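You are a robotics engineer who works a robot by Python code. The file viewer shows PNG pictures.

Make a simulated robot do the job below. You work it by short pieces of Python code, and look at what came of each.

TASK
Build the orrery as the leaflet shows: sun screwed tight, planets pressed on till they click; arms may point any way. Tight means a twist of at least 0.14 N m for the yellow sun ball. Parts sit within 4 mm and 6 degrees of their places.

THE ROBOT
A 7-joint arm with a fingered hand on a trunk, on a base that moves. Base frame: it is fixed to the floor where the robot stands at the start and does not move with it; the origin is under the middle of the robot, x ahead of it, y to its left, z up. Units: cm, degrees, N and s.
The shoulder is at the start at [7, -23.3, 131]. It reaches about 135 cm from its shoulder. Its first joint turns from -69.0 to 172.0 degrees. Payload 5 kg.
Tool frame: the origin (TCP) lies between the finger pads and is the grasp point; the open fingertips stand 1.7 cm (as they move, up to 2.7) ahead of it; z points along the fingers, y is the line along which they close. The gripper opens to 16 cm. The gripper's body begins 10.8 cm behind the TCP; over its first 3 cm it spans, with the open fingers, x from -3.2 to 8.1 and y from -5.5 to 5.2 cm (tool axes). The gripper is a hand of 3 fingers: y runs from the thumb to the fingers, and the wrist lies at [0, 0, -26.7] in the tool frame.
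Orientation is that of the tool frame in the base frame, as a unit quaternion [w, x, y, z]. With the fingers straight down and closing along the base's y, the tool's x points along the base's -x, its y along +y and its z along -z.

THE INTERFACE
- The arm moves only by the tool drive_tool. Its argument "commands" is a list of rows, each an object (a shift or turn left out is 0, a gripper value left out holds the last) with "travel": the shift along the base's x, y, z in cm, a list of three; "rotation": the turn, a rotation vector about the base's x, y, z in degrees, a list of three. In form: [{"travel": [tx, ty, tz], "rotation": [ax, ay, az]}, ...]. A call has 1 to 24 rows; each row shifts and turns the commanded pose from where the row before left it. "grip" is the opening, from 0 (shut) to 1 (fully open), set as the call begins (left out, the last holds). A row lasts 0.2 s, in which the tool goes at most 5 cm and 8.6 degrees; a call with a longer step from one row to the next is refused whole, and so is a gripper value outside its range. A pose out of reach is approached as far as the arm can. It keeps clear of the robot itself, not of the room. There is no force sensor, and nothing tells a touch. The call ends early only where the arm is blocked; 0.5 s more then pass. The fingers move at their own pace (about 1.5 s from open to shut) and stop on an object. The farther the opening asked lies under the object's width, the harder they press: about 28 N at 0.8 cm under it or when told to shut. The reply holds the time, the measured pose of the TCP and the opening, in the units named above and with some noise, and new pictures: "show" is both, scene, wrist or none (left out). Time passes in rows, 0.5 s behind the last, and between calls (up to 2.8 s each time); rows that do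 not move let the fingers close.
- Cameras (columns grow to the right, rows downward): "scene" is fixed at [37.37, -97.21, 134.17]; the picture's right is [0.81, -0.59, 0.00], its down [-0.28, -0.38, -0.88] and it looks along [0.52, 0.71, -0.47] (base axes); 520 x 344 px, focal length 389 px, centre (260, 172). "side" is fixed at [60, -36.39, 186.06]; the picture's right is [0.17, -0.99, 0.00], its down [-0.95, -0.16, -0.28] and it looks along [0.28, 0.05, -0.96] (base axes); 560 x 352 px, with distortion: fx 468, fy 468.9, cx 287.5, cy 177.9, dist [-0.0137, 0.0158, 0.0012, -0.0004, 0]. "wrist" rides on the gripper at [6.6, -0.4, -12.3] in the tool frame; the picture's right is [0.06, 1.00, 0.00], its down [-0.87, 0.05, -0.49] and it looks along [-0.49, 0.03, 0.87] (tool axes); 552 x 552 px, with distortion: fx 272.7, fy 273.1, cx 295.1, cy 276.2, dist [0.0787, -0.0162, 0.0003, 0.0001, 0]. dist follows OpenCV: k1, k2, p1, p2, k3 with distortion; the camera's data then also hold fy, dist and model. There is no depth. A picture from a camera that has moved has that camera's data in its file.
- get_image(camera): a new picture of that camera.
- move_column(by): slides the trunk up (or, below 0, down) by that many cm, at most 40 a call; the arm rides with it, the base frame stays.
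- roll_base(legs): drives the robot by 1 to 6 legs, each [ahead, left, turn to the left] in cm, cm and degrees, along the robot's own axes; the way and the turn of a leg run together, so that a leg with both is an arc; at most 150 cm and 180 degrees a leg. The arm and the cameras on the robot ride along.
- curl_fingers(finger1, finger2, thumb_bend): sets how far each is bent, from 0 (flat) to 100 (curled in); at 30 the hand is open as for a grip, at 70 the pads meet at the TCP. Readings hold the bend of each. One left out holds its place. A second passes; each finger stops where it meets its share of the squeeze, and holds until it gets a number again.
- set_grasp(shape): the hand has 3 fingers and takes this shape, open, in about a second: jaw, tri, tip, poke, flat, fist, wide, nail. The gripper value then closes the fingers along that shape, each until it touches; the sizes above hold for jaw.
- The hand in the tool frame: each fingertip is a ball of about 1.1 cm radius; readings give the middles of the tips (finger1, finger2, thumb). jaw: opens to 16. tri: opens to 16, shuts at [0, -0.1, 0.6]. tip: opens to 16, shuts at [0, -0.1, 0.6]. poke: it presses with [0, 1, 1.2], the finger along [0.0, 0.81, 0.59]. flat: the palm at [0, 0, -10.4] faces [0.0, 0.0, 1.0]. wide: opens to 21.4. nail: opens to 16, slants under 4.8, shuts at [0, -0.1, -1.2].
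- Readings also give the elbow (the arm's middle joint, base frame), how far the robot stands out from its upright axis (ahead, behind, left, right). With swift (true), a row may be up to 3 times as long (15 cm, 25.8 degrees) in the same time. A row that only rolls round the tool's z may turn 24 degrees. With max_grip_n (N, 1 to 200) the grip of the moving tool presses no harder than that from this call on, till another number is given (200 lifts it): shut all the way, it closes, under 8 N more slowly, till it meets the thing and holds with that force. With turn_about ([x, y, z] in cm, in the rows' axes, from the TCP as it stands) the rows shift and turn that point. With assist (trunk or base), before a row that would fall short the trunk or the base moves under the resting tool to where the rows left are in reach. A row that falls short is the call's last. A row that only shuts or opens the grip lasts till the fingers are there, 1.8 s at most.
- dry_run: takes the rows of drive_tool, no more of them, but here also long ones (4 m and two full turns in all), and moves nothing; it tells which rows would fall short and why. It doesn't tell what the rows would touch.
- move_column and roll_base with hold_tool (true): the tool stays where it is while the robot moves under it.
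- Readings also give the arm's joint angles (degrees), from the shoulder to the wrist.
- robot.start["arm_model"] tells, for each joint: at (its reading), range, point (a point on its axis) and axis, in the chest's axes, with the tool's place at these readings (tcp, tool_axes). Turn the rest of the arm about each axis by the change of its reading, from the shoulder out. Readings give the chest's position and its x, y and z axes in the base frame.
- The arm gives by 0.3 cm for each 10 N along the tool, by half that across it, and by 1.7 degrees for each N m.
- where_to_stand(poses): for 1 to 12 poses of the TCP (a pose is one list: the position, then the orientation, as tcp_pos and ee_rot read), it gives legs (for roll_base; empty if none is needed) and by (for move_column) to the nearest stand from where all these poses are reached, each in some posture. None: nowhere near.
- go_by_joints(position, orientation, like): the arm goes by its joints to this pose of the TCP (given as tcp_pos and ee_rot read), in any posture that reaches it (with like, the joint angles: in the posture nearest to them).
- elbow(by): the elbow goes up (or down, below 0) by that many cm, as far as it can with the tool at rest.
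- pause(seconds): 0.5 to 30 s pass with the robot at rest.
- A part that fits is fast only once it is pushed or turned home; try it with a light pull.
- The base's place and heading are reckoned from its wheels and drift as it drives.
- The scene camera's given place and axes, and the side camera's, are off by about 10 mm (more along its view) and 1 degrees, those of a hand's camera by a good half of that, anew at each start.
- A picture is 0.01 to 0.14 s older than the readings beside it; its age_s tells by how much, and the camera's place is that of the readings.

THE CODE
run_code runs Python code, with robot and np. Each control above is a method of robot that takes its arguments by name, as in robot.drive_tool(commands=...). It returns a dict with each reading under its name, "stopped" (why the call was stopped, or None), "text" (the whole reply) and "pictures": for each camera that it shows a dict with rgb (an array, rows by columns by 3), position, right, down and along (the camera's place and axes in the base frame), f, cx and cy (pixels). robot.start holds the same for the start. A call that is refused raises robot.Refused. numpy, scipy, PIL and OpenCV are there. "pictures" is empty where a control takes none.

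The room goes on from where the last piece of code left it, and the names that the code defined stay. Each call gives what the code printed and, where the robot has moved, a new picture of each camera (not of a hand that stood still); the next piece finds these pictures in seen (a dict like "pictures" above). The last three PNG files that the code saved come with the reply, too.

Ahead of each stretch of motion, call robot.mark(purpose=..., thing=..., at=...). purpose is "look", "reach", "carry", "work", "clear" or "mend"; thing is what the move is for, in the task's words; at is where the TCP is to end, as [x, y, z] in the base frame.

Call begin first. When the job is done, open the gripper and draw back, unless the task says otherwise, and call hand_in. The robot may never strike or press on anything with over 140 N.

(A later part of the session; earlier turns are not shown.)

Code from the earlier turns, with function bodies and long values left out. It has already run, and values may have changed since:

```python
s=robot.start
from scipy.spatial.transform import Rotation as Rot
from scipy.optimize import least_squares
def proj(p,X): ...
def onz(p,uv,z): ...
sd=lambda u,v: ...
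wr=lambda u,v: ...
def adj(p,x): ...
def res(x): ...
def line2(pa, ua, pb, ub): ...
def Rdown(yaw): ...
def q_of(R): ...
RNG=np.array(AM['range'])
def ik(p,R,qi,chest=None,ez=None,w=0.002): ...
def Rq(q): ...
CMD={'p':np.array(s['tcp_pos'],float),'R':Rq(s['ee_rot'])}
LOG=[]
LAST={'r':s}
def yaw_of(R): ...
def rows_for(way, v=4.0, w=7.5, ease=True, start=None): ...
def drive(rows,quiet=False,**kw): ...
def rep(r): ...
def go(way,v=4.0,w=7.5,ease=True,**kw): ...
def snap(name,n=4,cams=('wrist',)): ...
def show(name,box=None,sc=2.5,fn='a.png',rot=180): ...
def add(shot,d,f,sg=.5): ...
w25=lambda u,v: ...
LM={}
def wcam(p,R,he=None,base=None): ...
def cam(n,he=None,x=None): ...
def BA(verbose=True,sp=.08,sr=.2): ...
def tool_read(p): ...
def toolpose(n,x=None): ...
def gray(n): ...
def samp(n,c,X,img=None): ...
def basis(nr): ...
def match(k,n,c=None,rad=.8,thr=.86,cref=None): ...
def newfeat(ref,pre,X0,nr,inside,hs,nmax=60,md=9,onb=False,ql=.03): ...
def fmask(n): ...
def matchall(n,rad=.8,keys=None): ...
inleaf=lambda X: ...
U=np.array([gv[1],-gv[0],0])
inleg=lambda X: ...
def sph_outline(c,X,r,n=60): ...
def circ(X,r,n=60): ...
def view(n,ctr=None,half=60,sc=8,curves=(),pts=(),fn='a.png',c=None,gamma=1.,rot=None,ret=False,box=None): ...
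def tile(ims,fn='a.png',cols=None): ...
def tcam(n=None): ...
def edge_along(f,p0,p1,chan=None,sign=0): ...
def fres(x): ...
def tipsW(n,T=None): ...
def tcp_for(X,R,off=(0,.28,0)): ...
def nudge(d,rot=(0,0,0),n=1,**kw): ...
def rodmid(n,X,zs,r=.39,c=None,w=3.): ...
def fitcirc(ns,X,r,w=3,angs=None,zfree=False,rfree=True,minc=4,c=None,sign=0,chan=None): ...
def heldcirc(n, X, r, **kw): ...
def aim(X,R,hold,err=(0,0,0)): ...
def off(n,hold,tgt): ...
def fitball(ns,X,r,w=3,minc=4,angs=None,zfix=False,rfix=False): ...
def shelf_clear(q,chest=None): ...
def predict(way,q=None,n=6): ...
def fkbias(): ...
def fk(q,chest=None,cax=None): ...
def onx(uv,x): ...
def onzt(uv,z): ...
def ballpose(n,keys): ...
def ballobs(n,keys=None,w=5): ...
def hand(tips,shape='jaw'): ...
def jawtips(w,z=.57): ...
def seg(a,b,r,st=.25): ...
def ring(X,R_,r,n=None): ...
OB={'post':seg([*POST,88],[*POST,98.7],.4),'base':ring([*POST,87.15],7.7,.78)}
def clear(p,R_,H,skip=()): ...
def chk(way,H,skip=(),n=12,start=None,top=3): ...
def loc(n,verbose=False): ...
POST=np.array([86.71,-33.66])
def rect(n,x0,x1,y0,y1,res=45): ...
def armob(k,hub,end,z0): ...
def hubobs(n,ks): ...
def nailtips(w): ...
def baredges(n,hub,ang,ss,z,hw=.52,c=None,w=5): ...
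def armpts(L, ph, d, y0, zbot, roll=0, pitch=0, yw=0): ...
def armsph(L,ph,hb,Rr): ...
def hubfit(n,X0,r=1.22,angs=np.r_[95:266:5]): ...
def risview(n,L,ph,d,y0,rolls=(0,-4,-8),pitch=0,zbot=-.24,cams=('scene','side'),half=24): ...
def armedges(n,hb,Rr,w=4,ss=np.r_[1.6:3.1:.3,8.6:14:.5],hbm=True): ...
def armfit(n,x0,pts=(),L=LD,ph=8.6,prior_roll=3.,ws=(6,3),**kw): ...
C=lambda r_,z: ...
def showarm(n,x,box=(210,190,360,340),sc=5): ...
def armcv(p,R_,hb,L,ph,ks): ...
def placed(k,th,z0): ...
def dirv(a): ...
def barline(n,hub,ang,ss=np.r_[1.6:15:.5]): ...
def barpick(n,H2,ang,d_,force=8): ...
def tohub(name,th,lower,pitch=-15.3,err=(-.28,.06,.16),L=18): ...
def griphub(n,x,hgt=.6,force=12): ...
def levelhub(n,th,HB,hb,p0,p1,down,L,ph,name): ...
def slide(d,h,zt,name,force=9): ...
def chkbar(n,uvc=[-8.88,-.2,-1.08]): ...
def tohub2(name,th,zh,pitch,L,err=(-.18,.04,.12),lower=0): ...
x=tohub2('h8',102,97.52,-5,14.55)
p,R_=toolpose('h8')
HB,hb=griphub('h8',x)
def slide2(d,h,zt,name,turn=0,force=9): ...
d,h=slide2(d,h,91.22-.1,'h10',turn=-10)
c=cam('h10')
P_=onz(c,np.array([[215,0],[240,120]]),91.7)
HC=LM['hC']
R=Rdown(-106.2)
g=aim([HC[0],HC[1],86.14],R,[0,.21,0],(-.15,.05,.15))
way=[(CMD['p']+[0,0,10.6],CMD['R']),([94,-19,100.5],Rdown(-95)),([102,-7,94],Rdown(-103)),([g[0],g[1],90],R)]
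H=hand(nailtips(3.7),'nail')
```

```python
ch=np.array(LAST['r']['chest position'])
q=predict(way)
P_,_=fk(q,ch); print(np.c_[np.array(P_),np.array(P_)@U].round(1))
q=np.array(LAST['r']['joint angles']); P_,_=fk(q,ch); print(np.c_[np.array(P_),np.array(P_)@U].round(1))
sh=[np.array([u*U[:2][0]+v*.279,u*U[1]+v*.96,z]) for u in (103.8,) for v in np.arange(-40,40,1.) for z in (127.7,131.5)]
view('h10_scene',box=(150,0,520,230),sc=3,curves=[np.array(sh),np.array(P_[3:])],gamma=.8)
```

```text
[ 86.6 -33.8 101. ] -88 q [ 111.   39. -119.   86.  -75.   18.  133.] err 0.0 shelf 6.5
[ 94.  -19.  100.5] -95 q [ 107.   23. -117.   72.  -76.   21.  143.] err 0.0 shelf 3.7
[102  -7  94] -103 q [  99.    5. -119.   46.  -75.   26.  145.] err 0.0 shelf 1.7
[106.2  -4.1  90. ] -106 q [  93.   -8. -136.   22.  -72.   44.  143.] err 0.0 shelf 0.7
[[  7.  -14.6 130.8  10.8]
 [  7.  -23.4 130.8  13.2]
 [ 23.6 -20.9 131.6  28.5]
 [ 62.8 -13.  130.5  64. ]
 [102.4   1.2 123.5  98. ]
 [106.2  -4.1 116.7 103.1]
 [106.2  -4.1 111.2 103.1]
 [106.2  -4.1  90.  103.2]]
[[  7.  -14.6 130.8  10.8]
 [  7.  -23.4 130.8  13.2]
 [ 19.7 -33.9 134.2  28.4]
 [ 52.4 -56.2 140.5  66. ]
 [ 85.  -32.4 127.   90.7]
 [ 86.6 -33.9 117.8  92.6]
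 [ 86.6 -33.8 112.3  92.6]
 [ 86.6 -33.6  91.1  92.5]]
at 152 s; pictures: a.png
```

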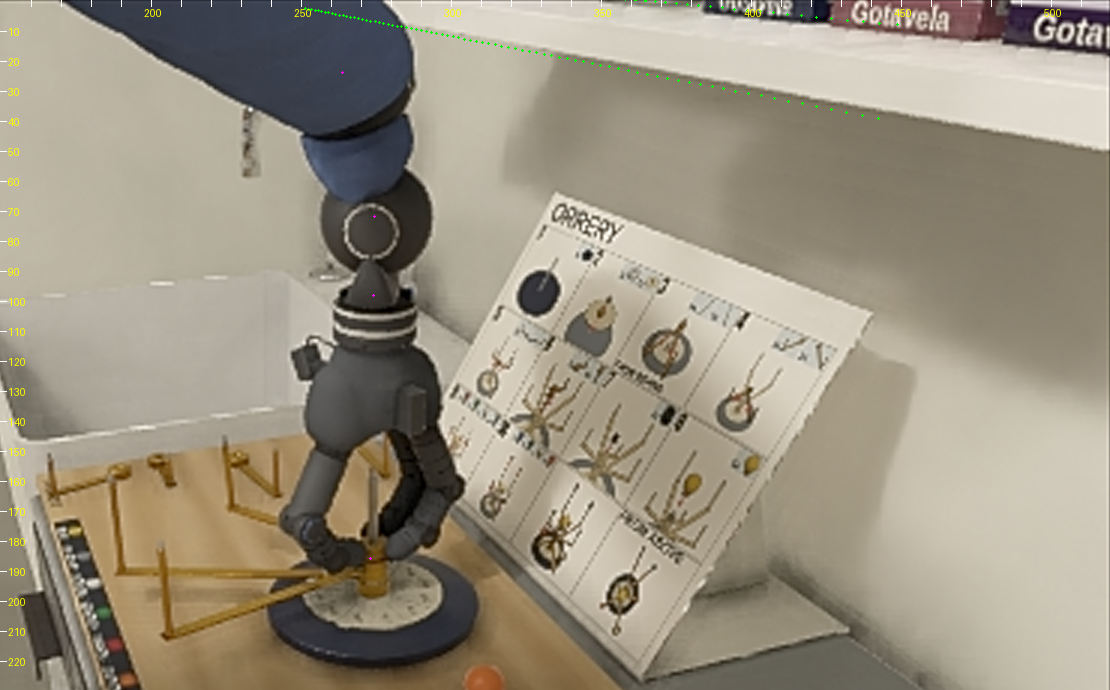

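```python
def family(p,R,ch,q0):
    out=[]
    for q3 in np.arange(-170,-70,10):
        def f(q):
            P_,T=fk(q,ch); e=Rot.from_matrix(T@R.as_matrix().T).as_rotvec()
            return np.r_[P_[-1]-p,e*50,(q[2]-q3)*1,(q-q0)*.001]
        o=least_squares(f,np.clip(q0,RNG[:,0]+.1,RNG[:,1]-.1),bounds=(RNG[:,0],RNG[:,1])); e=np.linalg.norm(f(o.x)[:6])
        P_,_=fk(o.x,ch)
        print('  ',o.x.round(0),'err',round(e,2),'shelf',round(shelf_clear(o.x,ch),1),'elbow z',P_[3,2].round(1),'P4 u,z',(P_[4]@U).round(1),P_[4,2].round(1))
print(RNG)
q0=np.array([93,-8,-136,22,-72,44,143.])
for z in (86,89):
    print(z); family(np.array([106.24,-4.08,z]),Rdown(-106.2),ch,q0)
print('low trunk'); family(np.array([106.24,-4.08,89]),Rdown(-106.2),ch-[0,0,10],q0)
for c_,r_ in LOG[::6]: print(c_['p'].round(0),r_['joint angles'],r_['elbow'] if 'elbow' in r_ else '')
```

```text
[[ -66.  170.]
 [ -23.  147.]
 [-147.  147.]
 [   2.  144.]
 [ -84.   84.]
 [-115.  115.]
 [-172.  172.]]
86
   [  67.    6. -147.    2.  -31.   15.  172.] err 50.56 shelf 17.6 elbow z 129.6 P4 u,z 85.9 113.5
   [  67.    6. -147.    2.  -31.   15.  172.] err 50.56 shelf 17.6 elbow z 129.6 P4 u,z 85.9 113.5
   [  61.    6. -140.    2.  -32.   10.  172.] err 49.09 shelf 19.1 elbow z 125.9 P4 u,z 85.3 111.8
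   [  54.    5. -131.    2.  -34.    4.  172.] err 47.24 shelf 21.2 elbow z 120.9 P4 u,z 84.4 109.6
   [  46.    4. -121.    2.  -35.   -3.  172.] err 45.39 shelf 23.5 elbow z 115.7 P4 u,z 83.4 107.4
   [  39.    1. -112.    2.  -36.  -11.  172.] err 43.52 shelf 25.8 elbow z 110.3 P4 u,z 82.2 105.4
   [  31.   -2. -102.    2.  -38.  -19.  172.] err 41.64 shelf 27.9 elbow z 104.9 P4 u,z 80.9 103.6
   [ 25.  -6. -92.   2. -41. -27. 172.] err 39.77 shelf 29.7 elbow z 99.6 P4 u,z 79.7 102.4
   [ 19. -12. -83.   2. -44. -35. 172.] err 37.96 shelf 30.8 elbow z 94.8 P4 u,z 78.7 101.7
   [ 15. -17. -74.   2. -48. -43. 172.] err 36.28 shelf 31.5 elbow z 90.7 P4 u,z 78.0 101.5
89
   [  70.    6. -147.    2.  -35.   18.  172.] err 50.86 shelf 14.8 elbow z 131.7 P4 u,z 86.7 117.2
   [  70.    6. -147.    2.  -35.   18.  172.] err 50.86 shelf 14.8 elbow z 131.7 P4 u,z 86.7 117.2
   [  64.    6. -140.    2.  -36.   13.  172.] err 49.55 shelf 16.1 elbow z 128.3 P4 u,z 86.2 115.5
   [  57.    6. -131.    2.  -37.    7.  172.] err 47.79 shelf 18.1 elbow z 123.3 P4 u,z 85.5 113.2
   [  49.    5. -122.    2.  -38.   -0.  172.] err 46.03 shelf 20.3 elbow z 118.0 P4 u,z 84.5 110.8
   [  41.    2. -112.    2.  -39.   -8.  172.] err 44.25 shelf 22.7 elbow z 112.4 P4 u,z 83.4 108.5
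   [  34.   -1. -102.    2.  -41.  -16.  172.] err 42.43 shelf 25.2 elbow z 106.7 P4 u,z 82.1 106.3
   [ 27.  -6. -92.   2. -42. -25. 172.] err 40.59 shelf 27.3 elbow z 101.0 P4 u,z 80.8 104.6
   [ 21. -11. -83.   2. -45. -34. 172.] err 38.78 shelf 29.0 elbow z 95.8 P4 u,z 79.6 103.5
   [ 16. -17. -73.   2. -49. -43. 172.] err 37.08 shelf 29.9 elbow z 91.4 P4 u,z 78.6 103.0
low trunk
   [  79.    6. -147.    2.  -46.   27.  172.] err 51.7 shelf 12.7 elbow z 128.7 P4 u,z 87.9 119.3
   [  79.    6. -147.    2.  -46.   27.  172.] err 51.7 shelf 12.7 elbow z 128.7 P4 u,z 87.9 119.3
   [  75.    7. -142.    2.  -46.   24.  172.] err 50.91 shelf 13.4 elbow z 126.0 P4 u,z 87.8 118.0
   [  68.    7. -133.    2.  -47.   17.  172.] err 49.5 shelf 15.0 elbow z 121.0 P4 u,z 87.5 115.5
   [  60.    6. -123.    2.  -48.   10.  172.] err 48.11 shelf 17.0 elbow z 115.8 P4 u,z 87.2 112.9
   [  51.    5. -113.    2.  -49.    3.  172.] err 46.7 shelf 19.3 elbow z 110.2 P4 u,z 86.6 110.1
   [  43.    2. -103.    2.  -49.   -6.  172.] err 45.25 shelf 22.1 elbow z 104.1 P4 u,z 85.7 107.0
   [ 35.  -2. -93.   2. -50. -16. 172.] err 43.69 shelf 25.4 elbow z 97.5 P4 u,z 84.5 103.8
   [ 27.  -9. -83.   2. -50. -28. 172.] err 42.01 shelf 28.8 elbow z 90.7 P4 u,z 82.8 100.8
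   [ 20. -17. -73.   2. -52. -41. 172.] err 40.29 shelf 31.6 elbow z 84.5 P4 u,z 80.9 98.7
[ 69. -34. 109.] [128.9, 48.7, -126.3, 114.2, -75.2, 20.0, 70.1] [39.05, -63.65, 154.14]
[ 64. -57.  88.] [114.3, 70.1, -129.2, 107.4, -72.3, 2.2, 49.7] [27.75, -75.12, 137.51]
[ 87. -34.  89.] [105.1, 37.9, -122.5, 85.5, -68.1, 12.9, 61.6] [52.35, -55.38, 140.78]
[ 89. -49.  87.] [103.4, 43.4, -125.7, 75.1, -66.9, 15.6, 51.8] [49.41, -59.68, 138.54]
[ 88. -34.  98.] [109.1, 38.0, -119.3, 84.7, -74.4, 16.0, 65.0] [51.44, -55.21, 144.58]
[103.  -2.  88.] [96.7, -1.3, -128.4, 41.8, -66.9, 32.5, -113.6] [62.89, -19.07, 135.17]
[101.  -8.  88.] [94.4, 8.4, -114.1, 49.8, -74.2, 17.7, -28.8] [63.14, -28.15, 134.06]
[ 87. -34.  97.] [113.0, 35.9, -125.9, 95.1, -71.3, 1.2, 106.2] [51.41, -53.57, 147.57]
[ 74. -49.  86.] [106.7, 56.9, -125.5, 98.8, -67.5, 5.4, -34.9] [39.24, -68.85, 138.5]
[ 82. -33.  97.] [109.7, 42.0, -119.0, 94.8, -73.3, 12.5, 59.1] [49.19, -58.4, 144.08]
[ 87. -34. 100.] [111.3, 38.9, -119.7, 86.6, -74.9, 16.8, 49.8] [50.49, -56.08, 145.85]
[ 85. -25.  98.] [109.4, 34.1, -118.4, 90.5, -72.7, 15.7, 132.8] [53.27, -51.86, 145.38]
[ 87. -34.  97.] [110.2, 36.7, -122.0, 87.7, -74.1, 12.7, 126.5] [51.76, -54.29, 144.88]
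at 152 s; pictures: none, as the robot has not moved
```

```python
am=robot.start['arm_model']
q0=np.array(am['at']); print(fk(LAST['r']['joint angles'],ch)[0][-1],LAST['r']['tcp_pos'], type(s))
qs=np.array([93,-8,-136,22,-72,44,143.])
def family(p,R,ch,qs,rng=np.arange(-145,-80,10)):
    for q3 in rng:
        def f(q):
            P_,T=fk(q,ch); e=Rot.from_matrix(T@R.as_matrix().T).as_rotvec()
            return np.r_[P_[-1]-p,e*50,(q[2]-q3)*1,(q-qs)*.001]
        o=least_squares(f,np.clip(qs,RNG[:,0]+.1,RNG[:,1]-.1),bounds=(RNG[:,0],RNG[:,1])); e=np.linalg.norm(f(o.x)[:6])
        P_,_=fk(o.x,ch)
        print('  ',o.x.round(0),'err',round(e,2),'shelf',round(shelf_clear(o.x,ch),1),'elbow z',P_[3,2].round(1),'P4 u,z',(P_[4]@U).round(1),P_[4,2].round(1))
for z in (86,89):
    print(z); family(np.array([106.24,-4.08,z]),Rdown(-106.2),ch,qs)
print('low trunk'); family(np.array([106.24,-4.08,89]),Rdown(-106.2),ch-[0,0,10],qs)
r=robot.dry_run(commands=[{'travel':[float(v) for v in way[0][0]-CMD['p']]},{'travel':[float(v) for v in way[3][0]-way[0][0]],'rotation':[0,0,-18]},{'travel':[0,0,-4.2]}]); print(r['text'])
```

```text
[ 86.578 -33.569  91.115] [86.39, -33.76, 90.88] <class 'dict'>
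86
   [  94.   -7. -145.   32.  -57.   48.  157.] err 0.0 shelf 5.9 elbow z 131.7 P4 u,z 96.7 119.0
   [  89.   -9. -135.   18.  -71.   42.  141.] err 0.27 shelf 4.6 elbow z 127.2 P4 u,z 98.0 119.7
   [  88.   -8. -125.   16.  -76.   32.  135.] err 0.81 shelf 3.4 elbow z 126.6 P4 u,z 98.7 120.7
   [  87.   -8. -115.   14.  -80.   23.  131.] err 1.2 shelf 2.3 elbow z 126.2 P4 u,z 99.5 121.4
   [  86.   -8. -105.   12.  -82.   13.  127.] err 1.47 shelf 1.5 elbow z 126.0 P4 u,z 100.3 121.9
   [ 85.  -7. -95.  10. -84.   4. 124.] err 1.65 shelf 0.9 elbow z 125.8 P4 u,z 101.0 122.2
   [ 85.  -8. -85.   6. -84.  -6. 120.] err 1.78 shelf 0.7 elbow z 125.8 P4 u,z 101.7 122.0
89
   [  97.   -6. -145.   34.  -57.   48.  158.] err 0.0 shelf 3.9 elbow z 134.3 P4 u,z 96.6 121.9
   [  91.   -9. -135.   19.  -73.   43.  140.] err 0.11 shelf 2.3 elbow z 129.0 P4 u,z 98.1 122.6
   [  90.   -8. -125.   16.  -78.   33.  135.] err 0.65 shelf 1.2 elbow z 128.4 P4 u,z 98.8 123.6
   [  89.   -8. -115.   14.  -82.   24.  130.] err 1.03 shelf 0.1 elbow z 128.0 P4 u,z 99.6 124.3
   [  88.   -8. -105.   12.  -84.   14.  127.] err 1.29 shelf -0.9 elbow z 127.7 P4 u,z 100.4 124.9
   [ 87.  -5. -95.  16. -84.   4. 127.] err 1.86 shelf -1.2 elbow z 127.4 P4 u,z 101.1 124.6
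   [ 86. -10. -85.   2. -84.  -6. 117.] err 2.31 shelf -1.3 elbow z 127.3 P4 u,z 101.7 124.2
low trunk
   [  94.  -13. -145.   11.  -81.   56.  133.] err 0.0 shelf 3.6 elbow z 121.6 P4 u,z 97.9 121.0
   [  98.   -9. -135.   21.  -79.   46.  137.] err 0.15 shelf 2.6 elbow z 125.2 P4 u,z 98.0 122.3
   [  96.   -8. -125.   18.  -84.   36.  132.] err 0.65 shelf 1.4 elbow z 124.3 P4 u,z 98.7 123.3
   [  97.   -4. -115.   25.  -84.   26.  135.] err 1.32 shelf 0.9 elbow z 125.5 P4 u,z 98.9 124.0
   [  96.    1. -106.   32.  -84.   16.  138.] err 2.72 shelf 0.9 elbow z 125.3 P4 u,z 98.9 124.0
   [ 93.   4. -96.  36. -84.   7. 138.] err 4.85 shelf 1.1 elbow z 123.4 P4 u,z 99.2 123.2
   [ 90.   2. -87.  29. -84.  -3. 132.] err 7.36 shelf 1.4 elbow z 120.6 P4 u,z 101.1 121.5
every row is in reach
fingertips at the last pose, as now bent (base frame): [[107.9, -3.0, 87.1], [107.0, -5.8, 87.1], [104.2, -3.5, 87.2]]
at 152 s; pictures: scene, wrist, side
```

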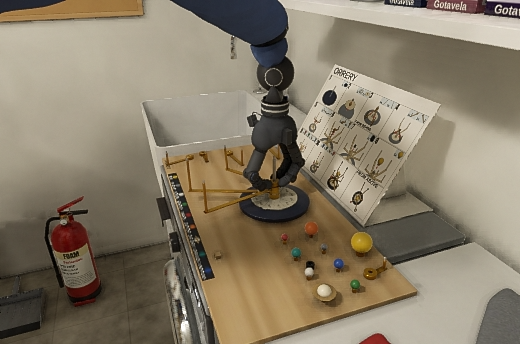

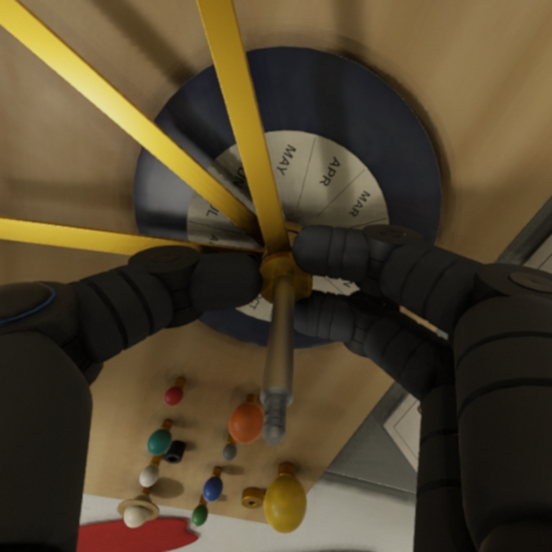

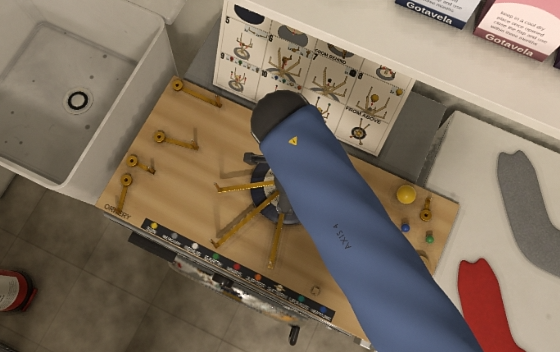

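```python
way=[(CMD['p']+[0,0,10.2],CMD['R']),([89,-28,101],Rdown(-90)),([93.5,-16,99],Rdown(-96)),([98.5,-6.5,92.5],Rdown(-102)),([103.5,-4.3,88.9],Rdown(-105)),([g[0],g[1],88.3],R)]
chk(way,H,skip=('armA','armD','armF')); predict(way)
robot.mark(purpose='clear',thing='Saturn arm',at=[86.5,-33.8,100.6])
r=drive([{'travel':[0,0,.3]},{'travel':[0,0,0]},{'travel':[0,0,0]}],grip=3.7/16,quiet=True)
robot.mark(purpose='reach',thing='Jupiter arm',at=[float(g[0]),float(g[1]),86.0])
r=go(way,v=3.2,w=7)
snap('i1',4,('wrist','scene','side')); loc('i1')
```

```text
-> [ 86.6 -33.8 100.6] [('post', 1.49), ('base', 4.67), ('risF', 8.04)]
 -> [ 89 -28 101] [('post', 2.74), ('risF', 8.38), ('risA', 11.31)]
 -> [ 93.5 -16.   99. ] [('risF', 4.05), ('post', 5.91), ('risE', 8.51)]
 -> [98.5 -6.5 92.5] [('risE', 4.05), ('risC', 4.33), ('armE', 5.92)]
 -> [103.5  -4.3  88.9] [('armC', 1.81), ('armE', 4.38), ('risC', 4.9)]
 -> [106.2  -4.1  88.3] [('armC', 1.64), ('armE', 4.55), ('risC', 7.35)]
[ 86.6 -33.8 100.6] -88 q [ 111.   39. -119.   86.  -75.   18.  133.] err 0.0 shelf 6.5
[ 89 -28 101] -90 q [ 110.   33. -118.   83.  -75.   19.  138.] err 0.0 shelf 5.9
[ 93.5 -16.   99. ] -96 q [ 106.   22. -116.   73.  -75.   20.  147.] err 0.0 shelf 5.2
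[98.5 -6.5 92.5] -102 q [  99.    9. -117.   57.  -73.   21.  150.] err 0.0 shelf 5.1
[103.5  -4.3  88.9] -105 q [  94.   -0. -122.   37.  -73.   28.  145.] err 0.0 shelf 2.6
[106.2  -4.1  88.3] -106 q [  91.   -9. -137.   21.  -71.   44.  143.] err 0.0 shelf 2.3
t 157.6 cmd [106.24  -4.08  88.3 ] tcp [106.23, -3.79, 88.35] err [-0.01  0.29  0.05] rot err [0.14 0.39 0.1 ] yaw -106.1 grip 3.83 nail
   q [92.7, -8.3, -138.6, 22.7, -69.4, 45.6, 144.6] tips [[1.47, 2.93, -1.1], [-1.46, 2.91, -1.15], [0.0, -3.05, -1.26]] bend [65.0, 65.0, 51.0] chest [0.71, -0.14, 130.27]
i1 feats 3 0 tool [106.33  -3.82  88.44] -cmd [0.09 0.26 0.14] rot-cmd [0.05 0.49 0.1 ]
at 158 s; pictures: scene, wrist, side
```

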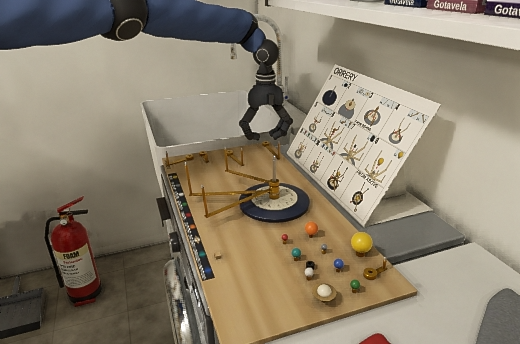

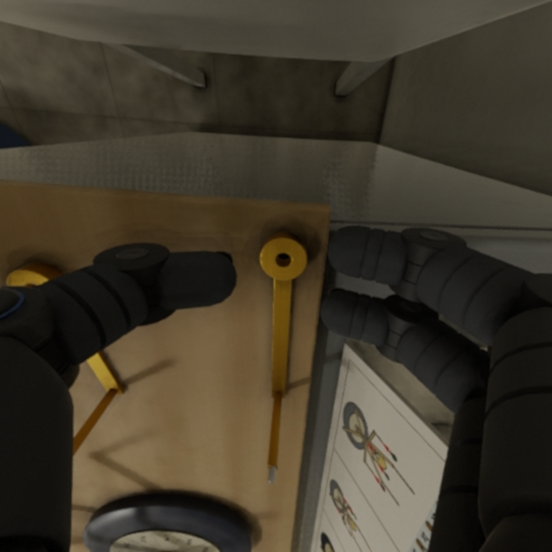

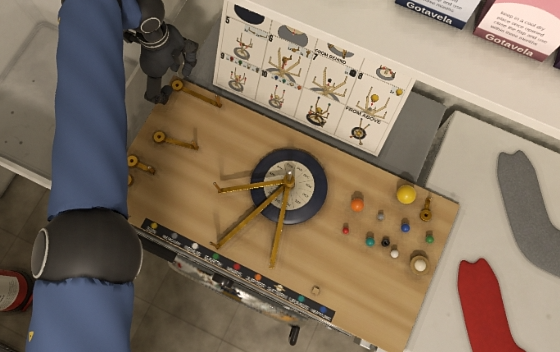

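```python
X,rr,e,n_=fitcirc(['i1'],[*HC[:2],87.13],.41,w=5,minc=2,sign=1,chan=[1,1,0]); print(X,rr,e,n_)
X2,rr,e,n_=fitcirc(['i1'],X,1.21,w=3,minc=2,angs=np.r_[-200:-10:5]); print(X2,rr,e,n_)
Xf=fitcirc(['i1'],X,1.21,w=3,minc=2,angs=np.r_[-200:-10:5],zfree=True,rfree=False); print(Xf)
print(barline('i1',X,-106.2,ss=np.r_[1.8:9:.4]))
p,R_=toolpose('i1'); print('hub in tool',R_.inv().apply(X-p),'edge',R_.inv().apply(onz(cam('i1'),np.array([[330,208],[324,270],[316,340]]),86.3)-p))
view('i1',box=(230,200,350,320),sc=7,curves=[circ(X,.41,20),circ(X,1.21,40),circ(X-[0,0,.85],1.21,40)],gamma=.6)
```

```text
[106.278  -4.16   87.13 ] 0.3933353626736303 0.0022692656113669774 60
[106.278  -4.158  87.13 ] 1.2139107667420028 0.005065210156548927 38
(array([106.285,  -4.137,  87.174]), np.float64(1.21), np.float64(0.00514713306436998), 38)
(array([106.278,  -4.16 ,  87.13 ]), np.float64(-106.11065809070416), 17, np.float64(0.9549800787720997))
hub in tool [-0.336  0.052  1.308] edge [[ 2.243  2.277  2.115]
 [-1.238  2.364  2.12 ]
 [-6.417  2.396  2.128]]
at 158 s; pictures: a.png
```

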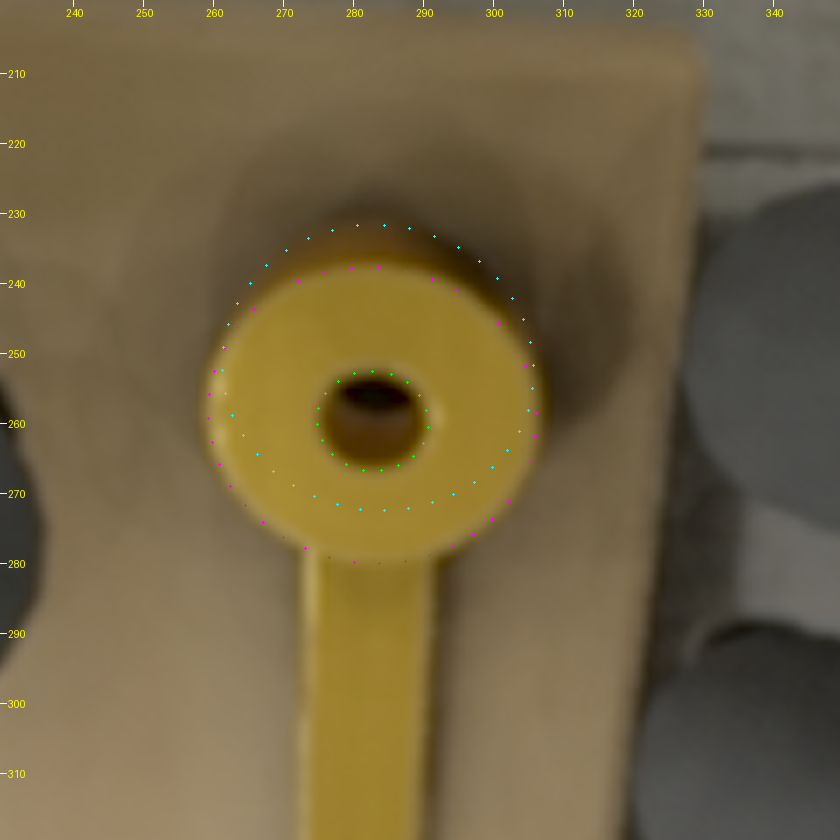

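```python
def hubpick(n,X,yaw,zboard,force=10,press=.22,w=2.8,hold=(0,.27)):
    p,R_=toolpose(n); err=p-CMD['p']; R=Rdown(yaw)
    Rc=R if 1 else None
    g=aim([X[0],X[1],zboard-.21],R,[hold[0],hold[1],0],err); g[2]-=press
    rows=rows_for([(g+[0,0,.9],R)],v=1.2)+[{'travel':[0,0,-.55]},{'travel':[0,0,-.35]}]
    r=drive(rows,grip=w/16); snap(n+'d',3); r=nudge([0,0,0],n=7,grip=0,max_grip_n=force); snap(n+'c',3)
    print(toolpose(n+'d')[0],toolpose(n+'c')[0])
    tile([view(n+'d',box=(210,200,360,350),sc=5,gamma=.6,ret=True),view(n+'c',box=(210,200,360,350),sc=5,gamma=.6,ret=True)])
hubpick('i1',[106.28,-4.15],-102,86.31)
```

```text
t 159.1 cmd [105.93  -4.35  85.74] tcp [106.07, -4.15, 86.06] err [0.14 0.2  0.32] rot err [-0.23  0.11 -0.02] yaw -102.0 grip 2.73 nail
   q [91.7, -7.4, -137.3, 24.3, -67.9, 42.8, 141.8] tips [[1.52, 2.2, -1.16], [-1.51, 2.47, -1.21], [-0.02, -2.64, -1.43]] bend [69.0, 69.0, 54.0] chest [0.72, -0.19, 130.46]
t 160.7 cmd [105.93  -4.35  85.74] tcp [105.9, -4.24, 85.96] err [-0.03  0.11  0.22] rot err [-0.23  0.11 -0.09] yaw -102.1 grip 1.33 nail
   q [91.7, -7.3, -137.2, 24.3, -67.8, 42.7, 141.8] tips [[1.54, 1.81, -1.3], [-1.5, 1.24, -1.23], [-0.01, -1.91, -1.43]] bend [72.0, 74.0, 57.0] chest [0.73, -0.2, 130.45]
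[106.03   -4.156  86.203] [106.089  -4.097  86.147]
at 161 s; pictures: scene, wrist, side, a.png
```

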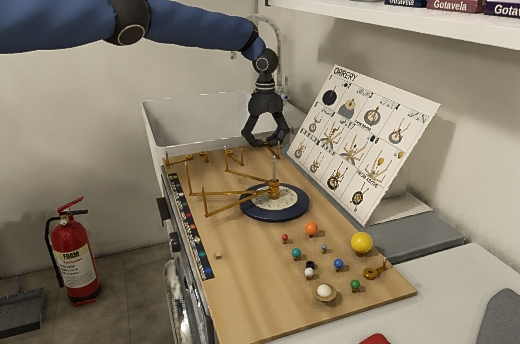

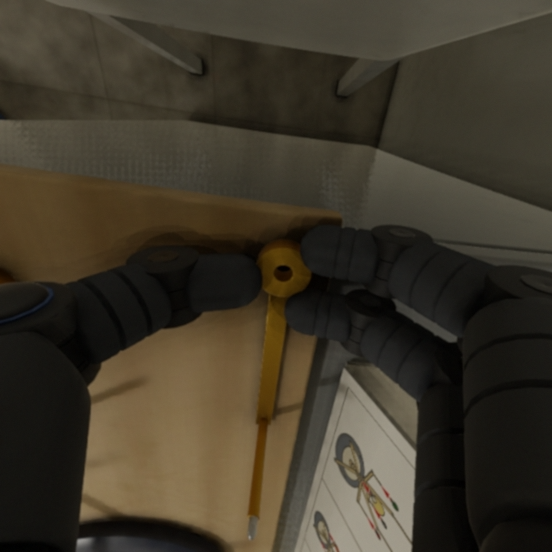

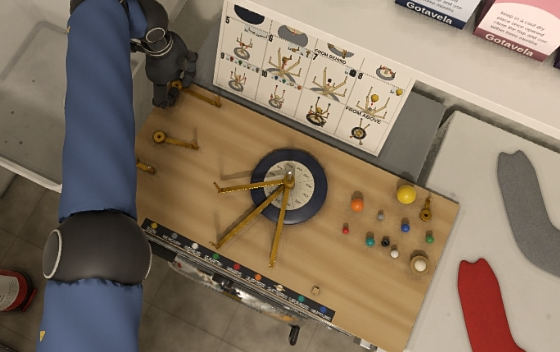

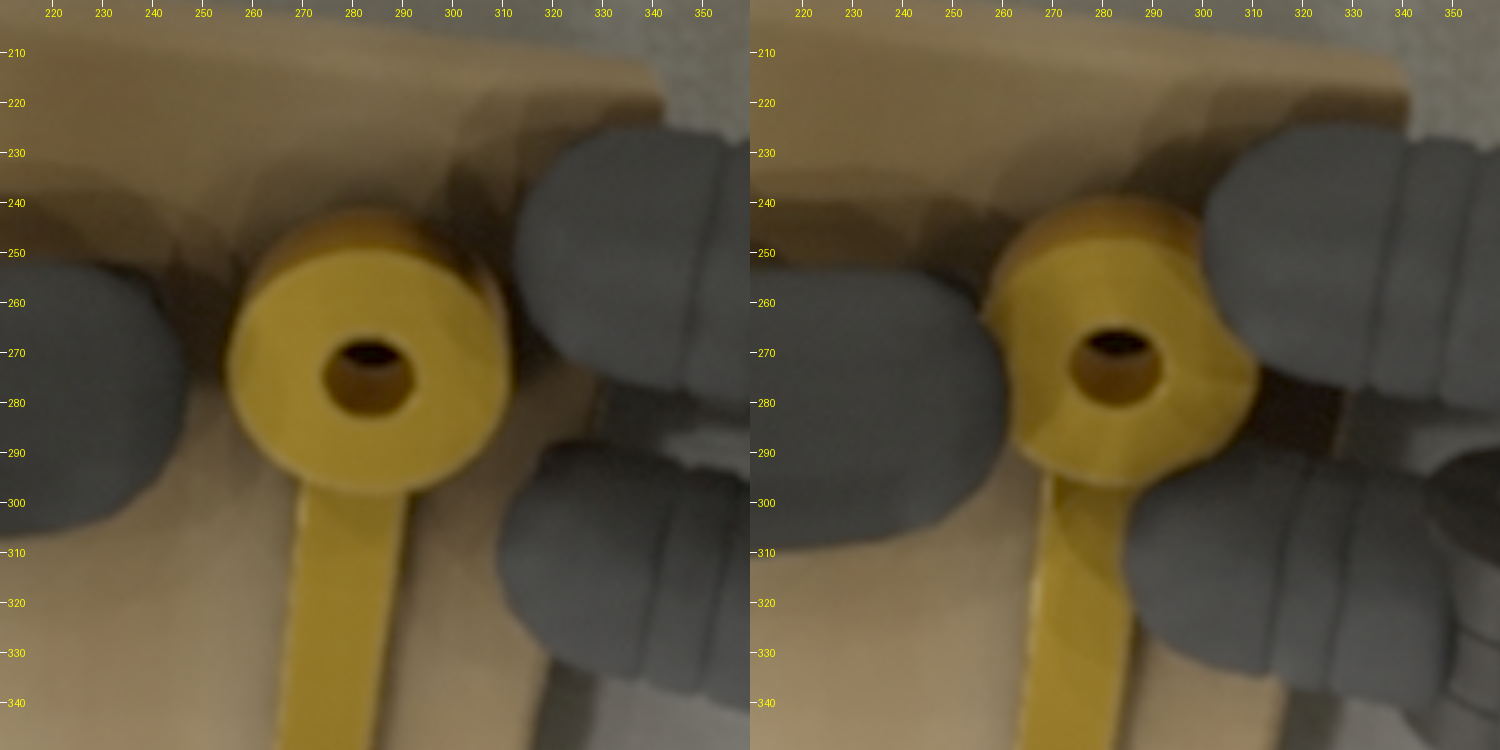

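```python
robot.mark(purpose='carry',thing='Jupiter arm',at=[86.7,-33.7,99.7])
r=drive([{'travel':[0,0,z]} for z in (.4,.6,.7,.5)])
snap('i2',4,('wrist','scene'))
X,rr,e,n_=heldcirc('i2',[0.15,.2,-1.05],.41,w=5,minc=2,sign=1,chan=[1,1,0]); print(X,rr,e,n_)
X0,rr,e,n_=heldcirc('i1c',[0.15,.2,-1.05],.41,w=5,minc=2,sign=1,chan=[1,1,0]); print(X0,rr,e,n_)
tile([view('i2',box=(210,200,360,350),sc=5,gamma=.6,ret=True),view('i2_scene',box=(230,110,310,180),sc=10,gamma=.6,ret=True)])
```

```text
t 162.7 cmd [105.93  -4.35  87.94] tcp [105.8, -4.25, 87.95] err [-0.13  0.1   0.01] rot err [-0.31  0.19 -0.09] yaw -102.1 grip 1.19 nail
   q [93.5, -6.2, -134.6, 27.0, -69.5, 40.7, 141.5] tips [[1.49, 1.82, -1.22], [-1.44, 1.24, -1.25], [-0.01, -1.91, -1.43]] bend [72.0, 74.0, 57.0] chest [0.76, -0.22, 130.48]
[ 0.237  0.169 -1.05 ] 0.3990461193600337 0.003941472689423603 60
[ 0.178  0.132 -1.05 ] 0.40014903514277383 0.004102331788392782 60
at 163 s; pictures: scene, wrist, side, a.png
```

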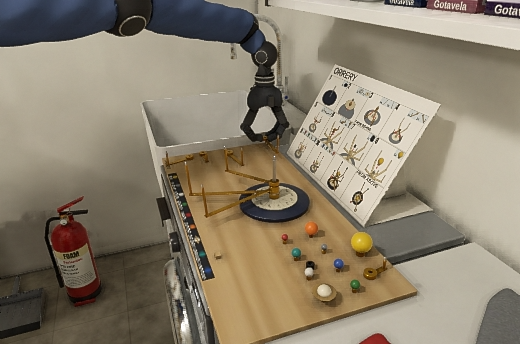

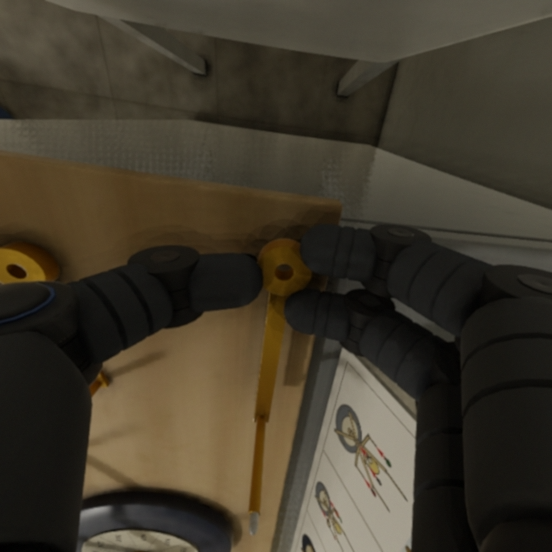

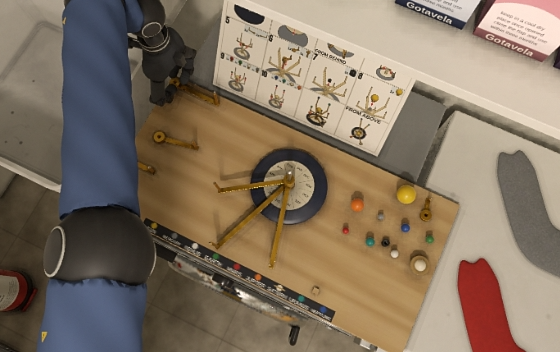

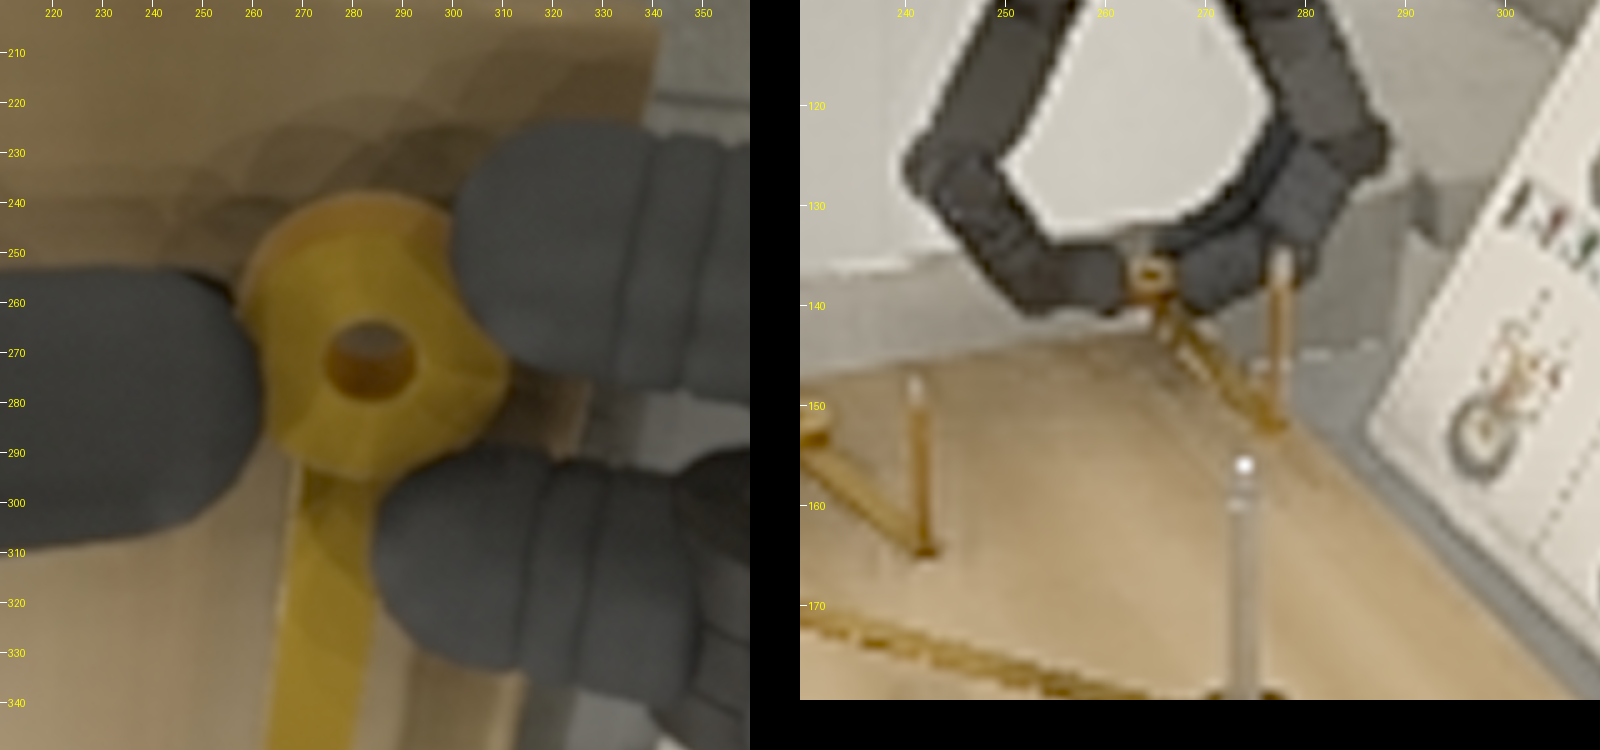

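```python
tile([view('i1c',box=(225,395,295,550),sc=5,gamma=.6,ret=True),view('i2',box=(225,395,295,550),sc=5,gamma=.6,ret=True)])
c=tcam()
print(toolpose('i1c')[1].as_matrix().round(3))
```

```text
[[ 0.209  0.978 -0.002]
 [ 0.978 -0.209 -0.004]
 [-0.004 -0.001 -1.   ]]
at 163 s; pictures: a.png
```

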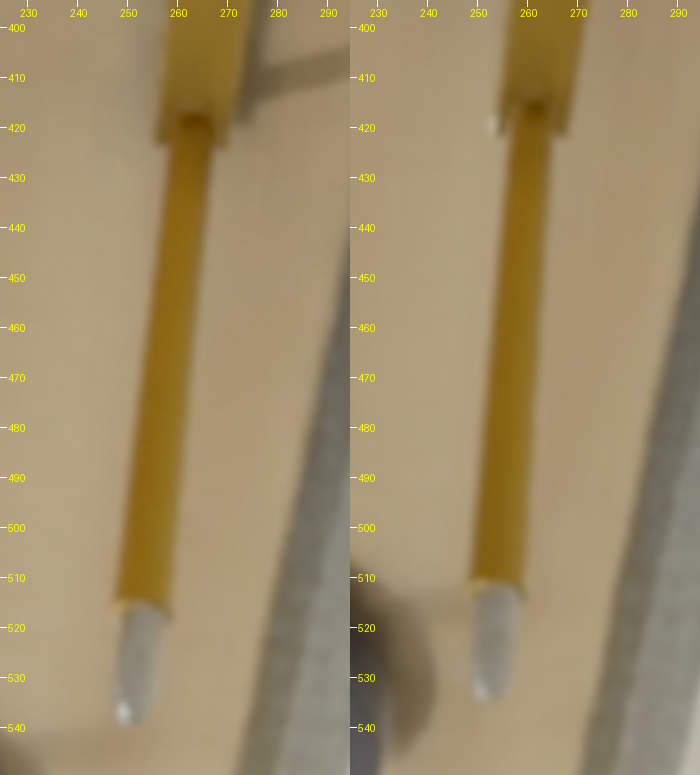

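```python
def heldarm(n,X,uvb,uvt,L,ph,yaw0=180):
    c=tcam(); X=np.array(X)
    def f(x):
        Rr=Rot.from_euler('xyz',x[:3],degrees=True)
        return np.r_[proj(c,X+Rr.apply([L,0,.65]))[0]-uvb,proj(c,X+Rr.apply([L,0,.85-ph]))[0]-uvt]
    o=least_squares(f,[0,0,yaw0]); Rr=Rot.from_euler('xyz',o.x,degrees=True)
    print(n,'roll,pitch,yaw',o.x.round(2),'res',o.fun.round(1),'axis(up) in tool',Rr.apply([0,0,-1]).round(3)); return X+Rr.apply([0,0,.85]),Rr
heldarm('i1c',X0,(263,419.5),(251.5,537),11.1,5.7)
hb,Ra=heldarm('i2',X,(261,417),(253,532),11.1,5.7); print(hb)
OB.pop('armC',None); OB.pop('risC',None)
def heldsph(hb,Ra,L,ph):
    P_=np.r_[seg([0,0,-.1],[L,0,-.1],.45),seg([L,0,-.3],[L,0,-ph+.2],.3),[[0,0,-.42,1.2]]]; P_[:,:3]=hb+Ra.apply(P_[:,:3]); return P_
Hh=np.r_[hand(nailtips(1.3),'nail'),heldsph(hb,Ra,11.1,5.7)]
R=Rdown(60); g=aim([*POST,99.7],R,hb,(-.15,.05,.1))
way=[([103,-4.5,89.5],Rdown(-99)),([99,-6,93.5],Rdown(-85)),([94,-13,99.5],Rdown(-50)),([90,-22,100.3],Rdown(5)),([87.5,-30,100.3],Rdown(48)),(g,R)]
chk(way,Hh); predict(way)
```

```text
i1c roll,pitch,yaw [ -0.93  -0.27 184.59] res [ 0.1 -1.  -0.   0.6] axis(up) in tool [-0.006  0.016 -1.   ]
i2 roll,pitch,yaw [ -3.02  -1.04 185.41] res [ 0.1 -1.7  0.   1. ] axis(up) in tool [-0.023  0.051 -0.998]
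[ 0.256  0.126 -0.201]
 -> [103.   -4.5  89.5] [('leaflet', 5.0), ('armE', 5.31), ('risE', 7.88)]
 -> [99.  -6.  93.5] [('armE', 5.36), ('risE', 5.82), ('leaflet', 7.83)]
 -> [ 94.  -13.   99.5] [('risE', 5.28), ('risF', 7.66), ('armE', 7.94)]
 -> [ 90.  -22.  100.3] [('risF', 5.36), ('post', 7.18), ('risE', 7.74)]
 -> [ 87.5 -30.  100.3] [('post', 2.64), ('risF', 4.87), ('armF', 8.06)]
 -> [ 87.1 -33.6  99.4] [('post', -0.27), ('armF', 6.78), ('risF', 7.3)]
[103.   -4.5  89.5] -99 q [  97.    1. -127.   43.  -69.   32.  145.] err 0.0 shelf 2.9
[99.  -6.  93.5] -85 q [ 103.    7. -126.   59.  -67.   29.  138.] err 0.0 shelf 3.7
[ 94.  -13.   99.5] -50 q [ 113.   16. -131.   75.  -62.   30.  109.] err 0.0 shelf 5.0
[ 90.  -22.  100.3] 5 q [ 121.   20. -143.   86.  -51.   32.   58.] err 0.0 shelf 5.6
[ 87.5 -30.  100.3] 48 q [ 124.   26. -147.   90.  -50.   31.   11.] err 0.0 shelf 6.7
[ 87.1 -33.6  99.4] 60 q [ 124.   29. -147.   89.  -51.   29.   -5.] err 0.0 shelf 6.3
at 163 s; pictures: none, as the robot has not moved
```

```python
def levelR(yaw,ax):
    ax=np.array(ax,float); ax/=np.linalg.norm(ax); v=np.cross(ax,[0,0,-1.]); return Rdown(yaw)*Rot.from_rotvec(v/np.linalg.norm(v)*np.arcsin(np.linalg.norm(v)))
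R=levelR(60,[-.022,.04,-1]); print(R.apply([-.022,.04,-1]))
g=aim([*POST,99.6],R,hb,(-.15,.05,.1)); way[-1]=(g,R)
robot.mark(purpose='carry',thing='Jupiter arm',at=[float(v) for v in g])
r=go(way,v=3.2,w=8)
snap('i3',4,('wrist','scene')); loc('i3')
X,rr,e,n_=heldcirc('i3',[0.24,.17,-1.05],.41,w=4,minc=2,sign=1,chan=[1,1,0]); print(X,rr,e,n_)
d,h=off('i3',hb,POST)
tile([view('i3',box=(220,190,350,320),sc=6,curves=[circ([*POST,99],.2,12),circ([*POST,98],.385,20),circ([*POST,92.4],1.21,30)],gamma=.6,ret=True),view('i3',box=(225,395,295,550),sc=5,gamma=.6,ret=True),view('i3_scene',box=(220,110,320,210),sc=7,gamma=.6,ret=True)])
```

```text
[-0.     0.     1.001]
t 168.4 cmd [ 87.09 -33.54  99.3 ] tcp [86.88, -33.41, 99.46] err [-0.21  0.13  0.16] rot err [ 0.21 -0.08  0.31] yaw 60.3 grip 1.12 nail
   q [115.4, 36.4, -128.6, 86.1, -67.5, 23.8, -13.0] tips [[1.49, 1.82, -1.22], [-1.44, 1.24, -1.25], [-0.01, -1.91, -1.43]] bend [72.0, 74.0, 57.0] chest [0.68, -0.56, 130.31]
i3 feats 22 0 tool [ 86.89 -33.4   99.47] -cmd [-0.2   0.14  0.17] rot-cmd [ 0.1  -0.29  0.23]
[ 0.245  0.171 -1.05 ] 0.3891127521456817 0.004586830194354685 60
held point [ 86.657 -33.569  99.666] to go [ 0.053 -0.091] tilt [ 1.07 -2.33]
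at 168 s; pictures: scene, wrist, side
```

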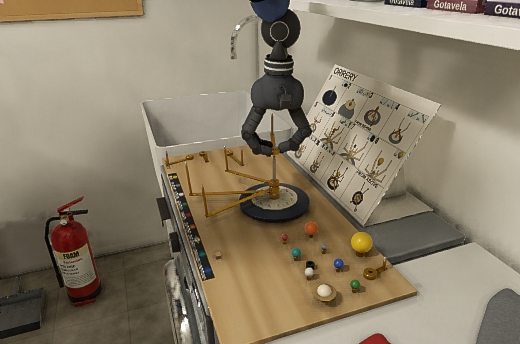

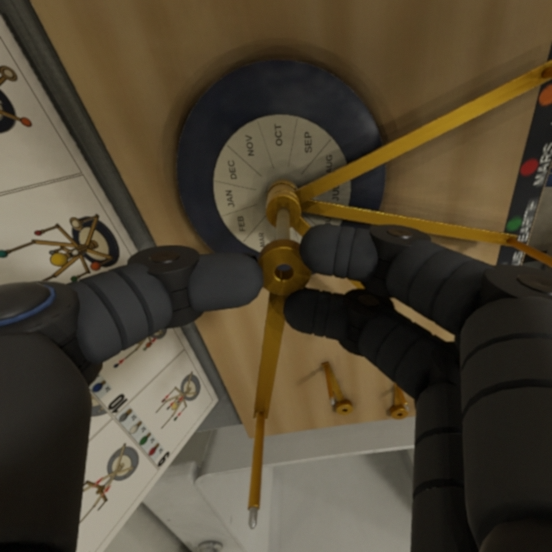

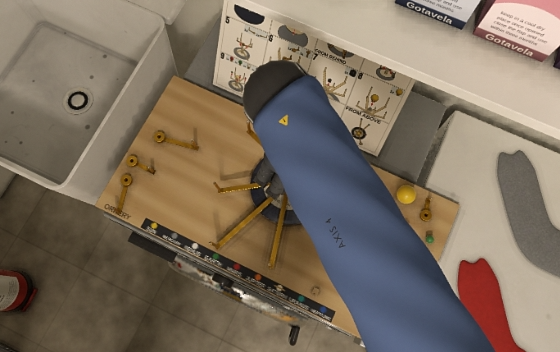

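```python
tile([view('i3',box=(220,170,350,300),sc=6,curves=[circ([*POST,99],.2,12),circ([*POST,98],.385,20),circ([*POST,92.4],1.21,30)],gamma=.6,ret=True),view('i3',box=(225,395,295,550),sc=5,gamma=.6,ret=True),view('i3_scene',box=(220,110,320,210),sc=7,gamma=.6,ret=True)],fn='b.png')
```

```text
at 168 s; pictures: none, as the robot has not moved
```

```python
import os
print(os.getcwd(), [(f,os.path.getsize(f)) for f in os.listdir('.') if f.endswith('.png')], tile)
```

```text
/workdir/runs/start0 [('a.png', 862039), ('c.png', 260667), ('b.png', 870335)] <function tile at 0x7f12cc1b3ba0>
at 168 s; pictures: none, as the robot has not moved
```

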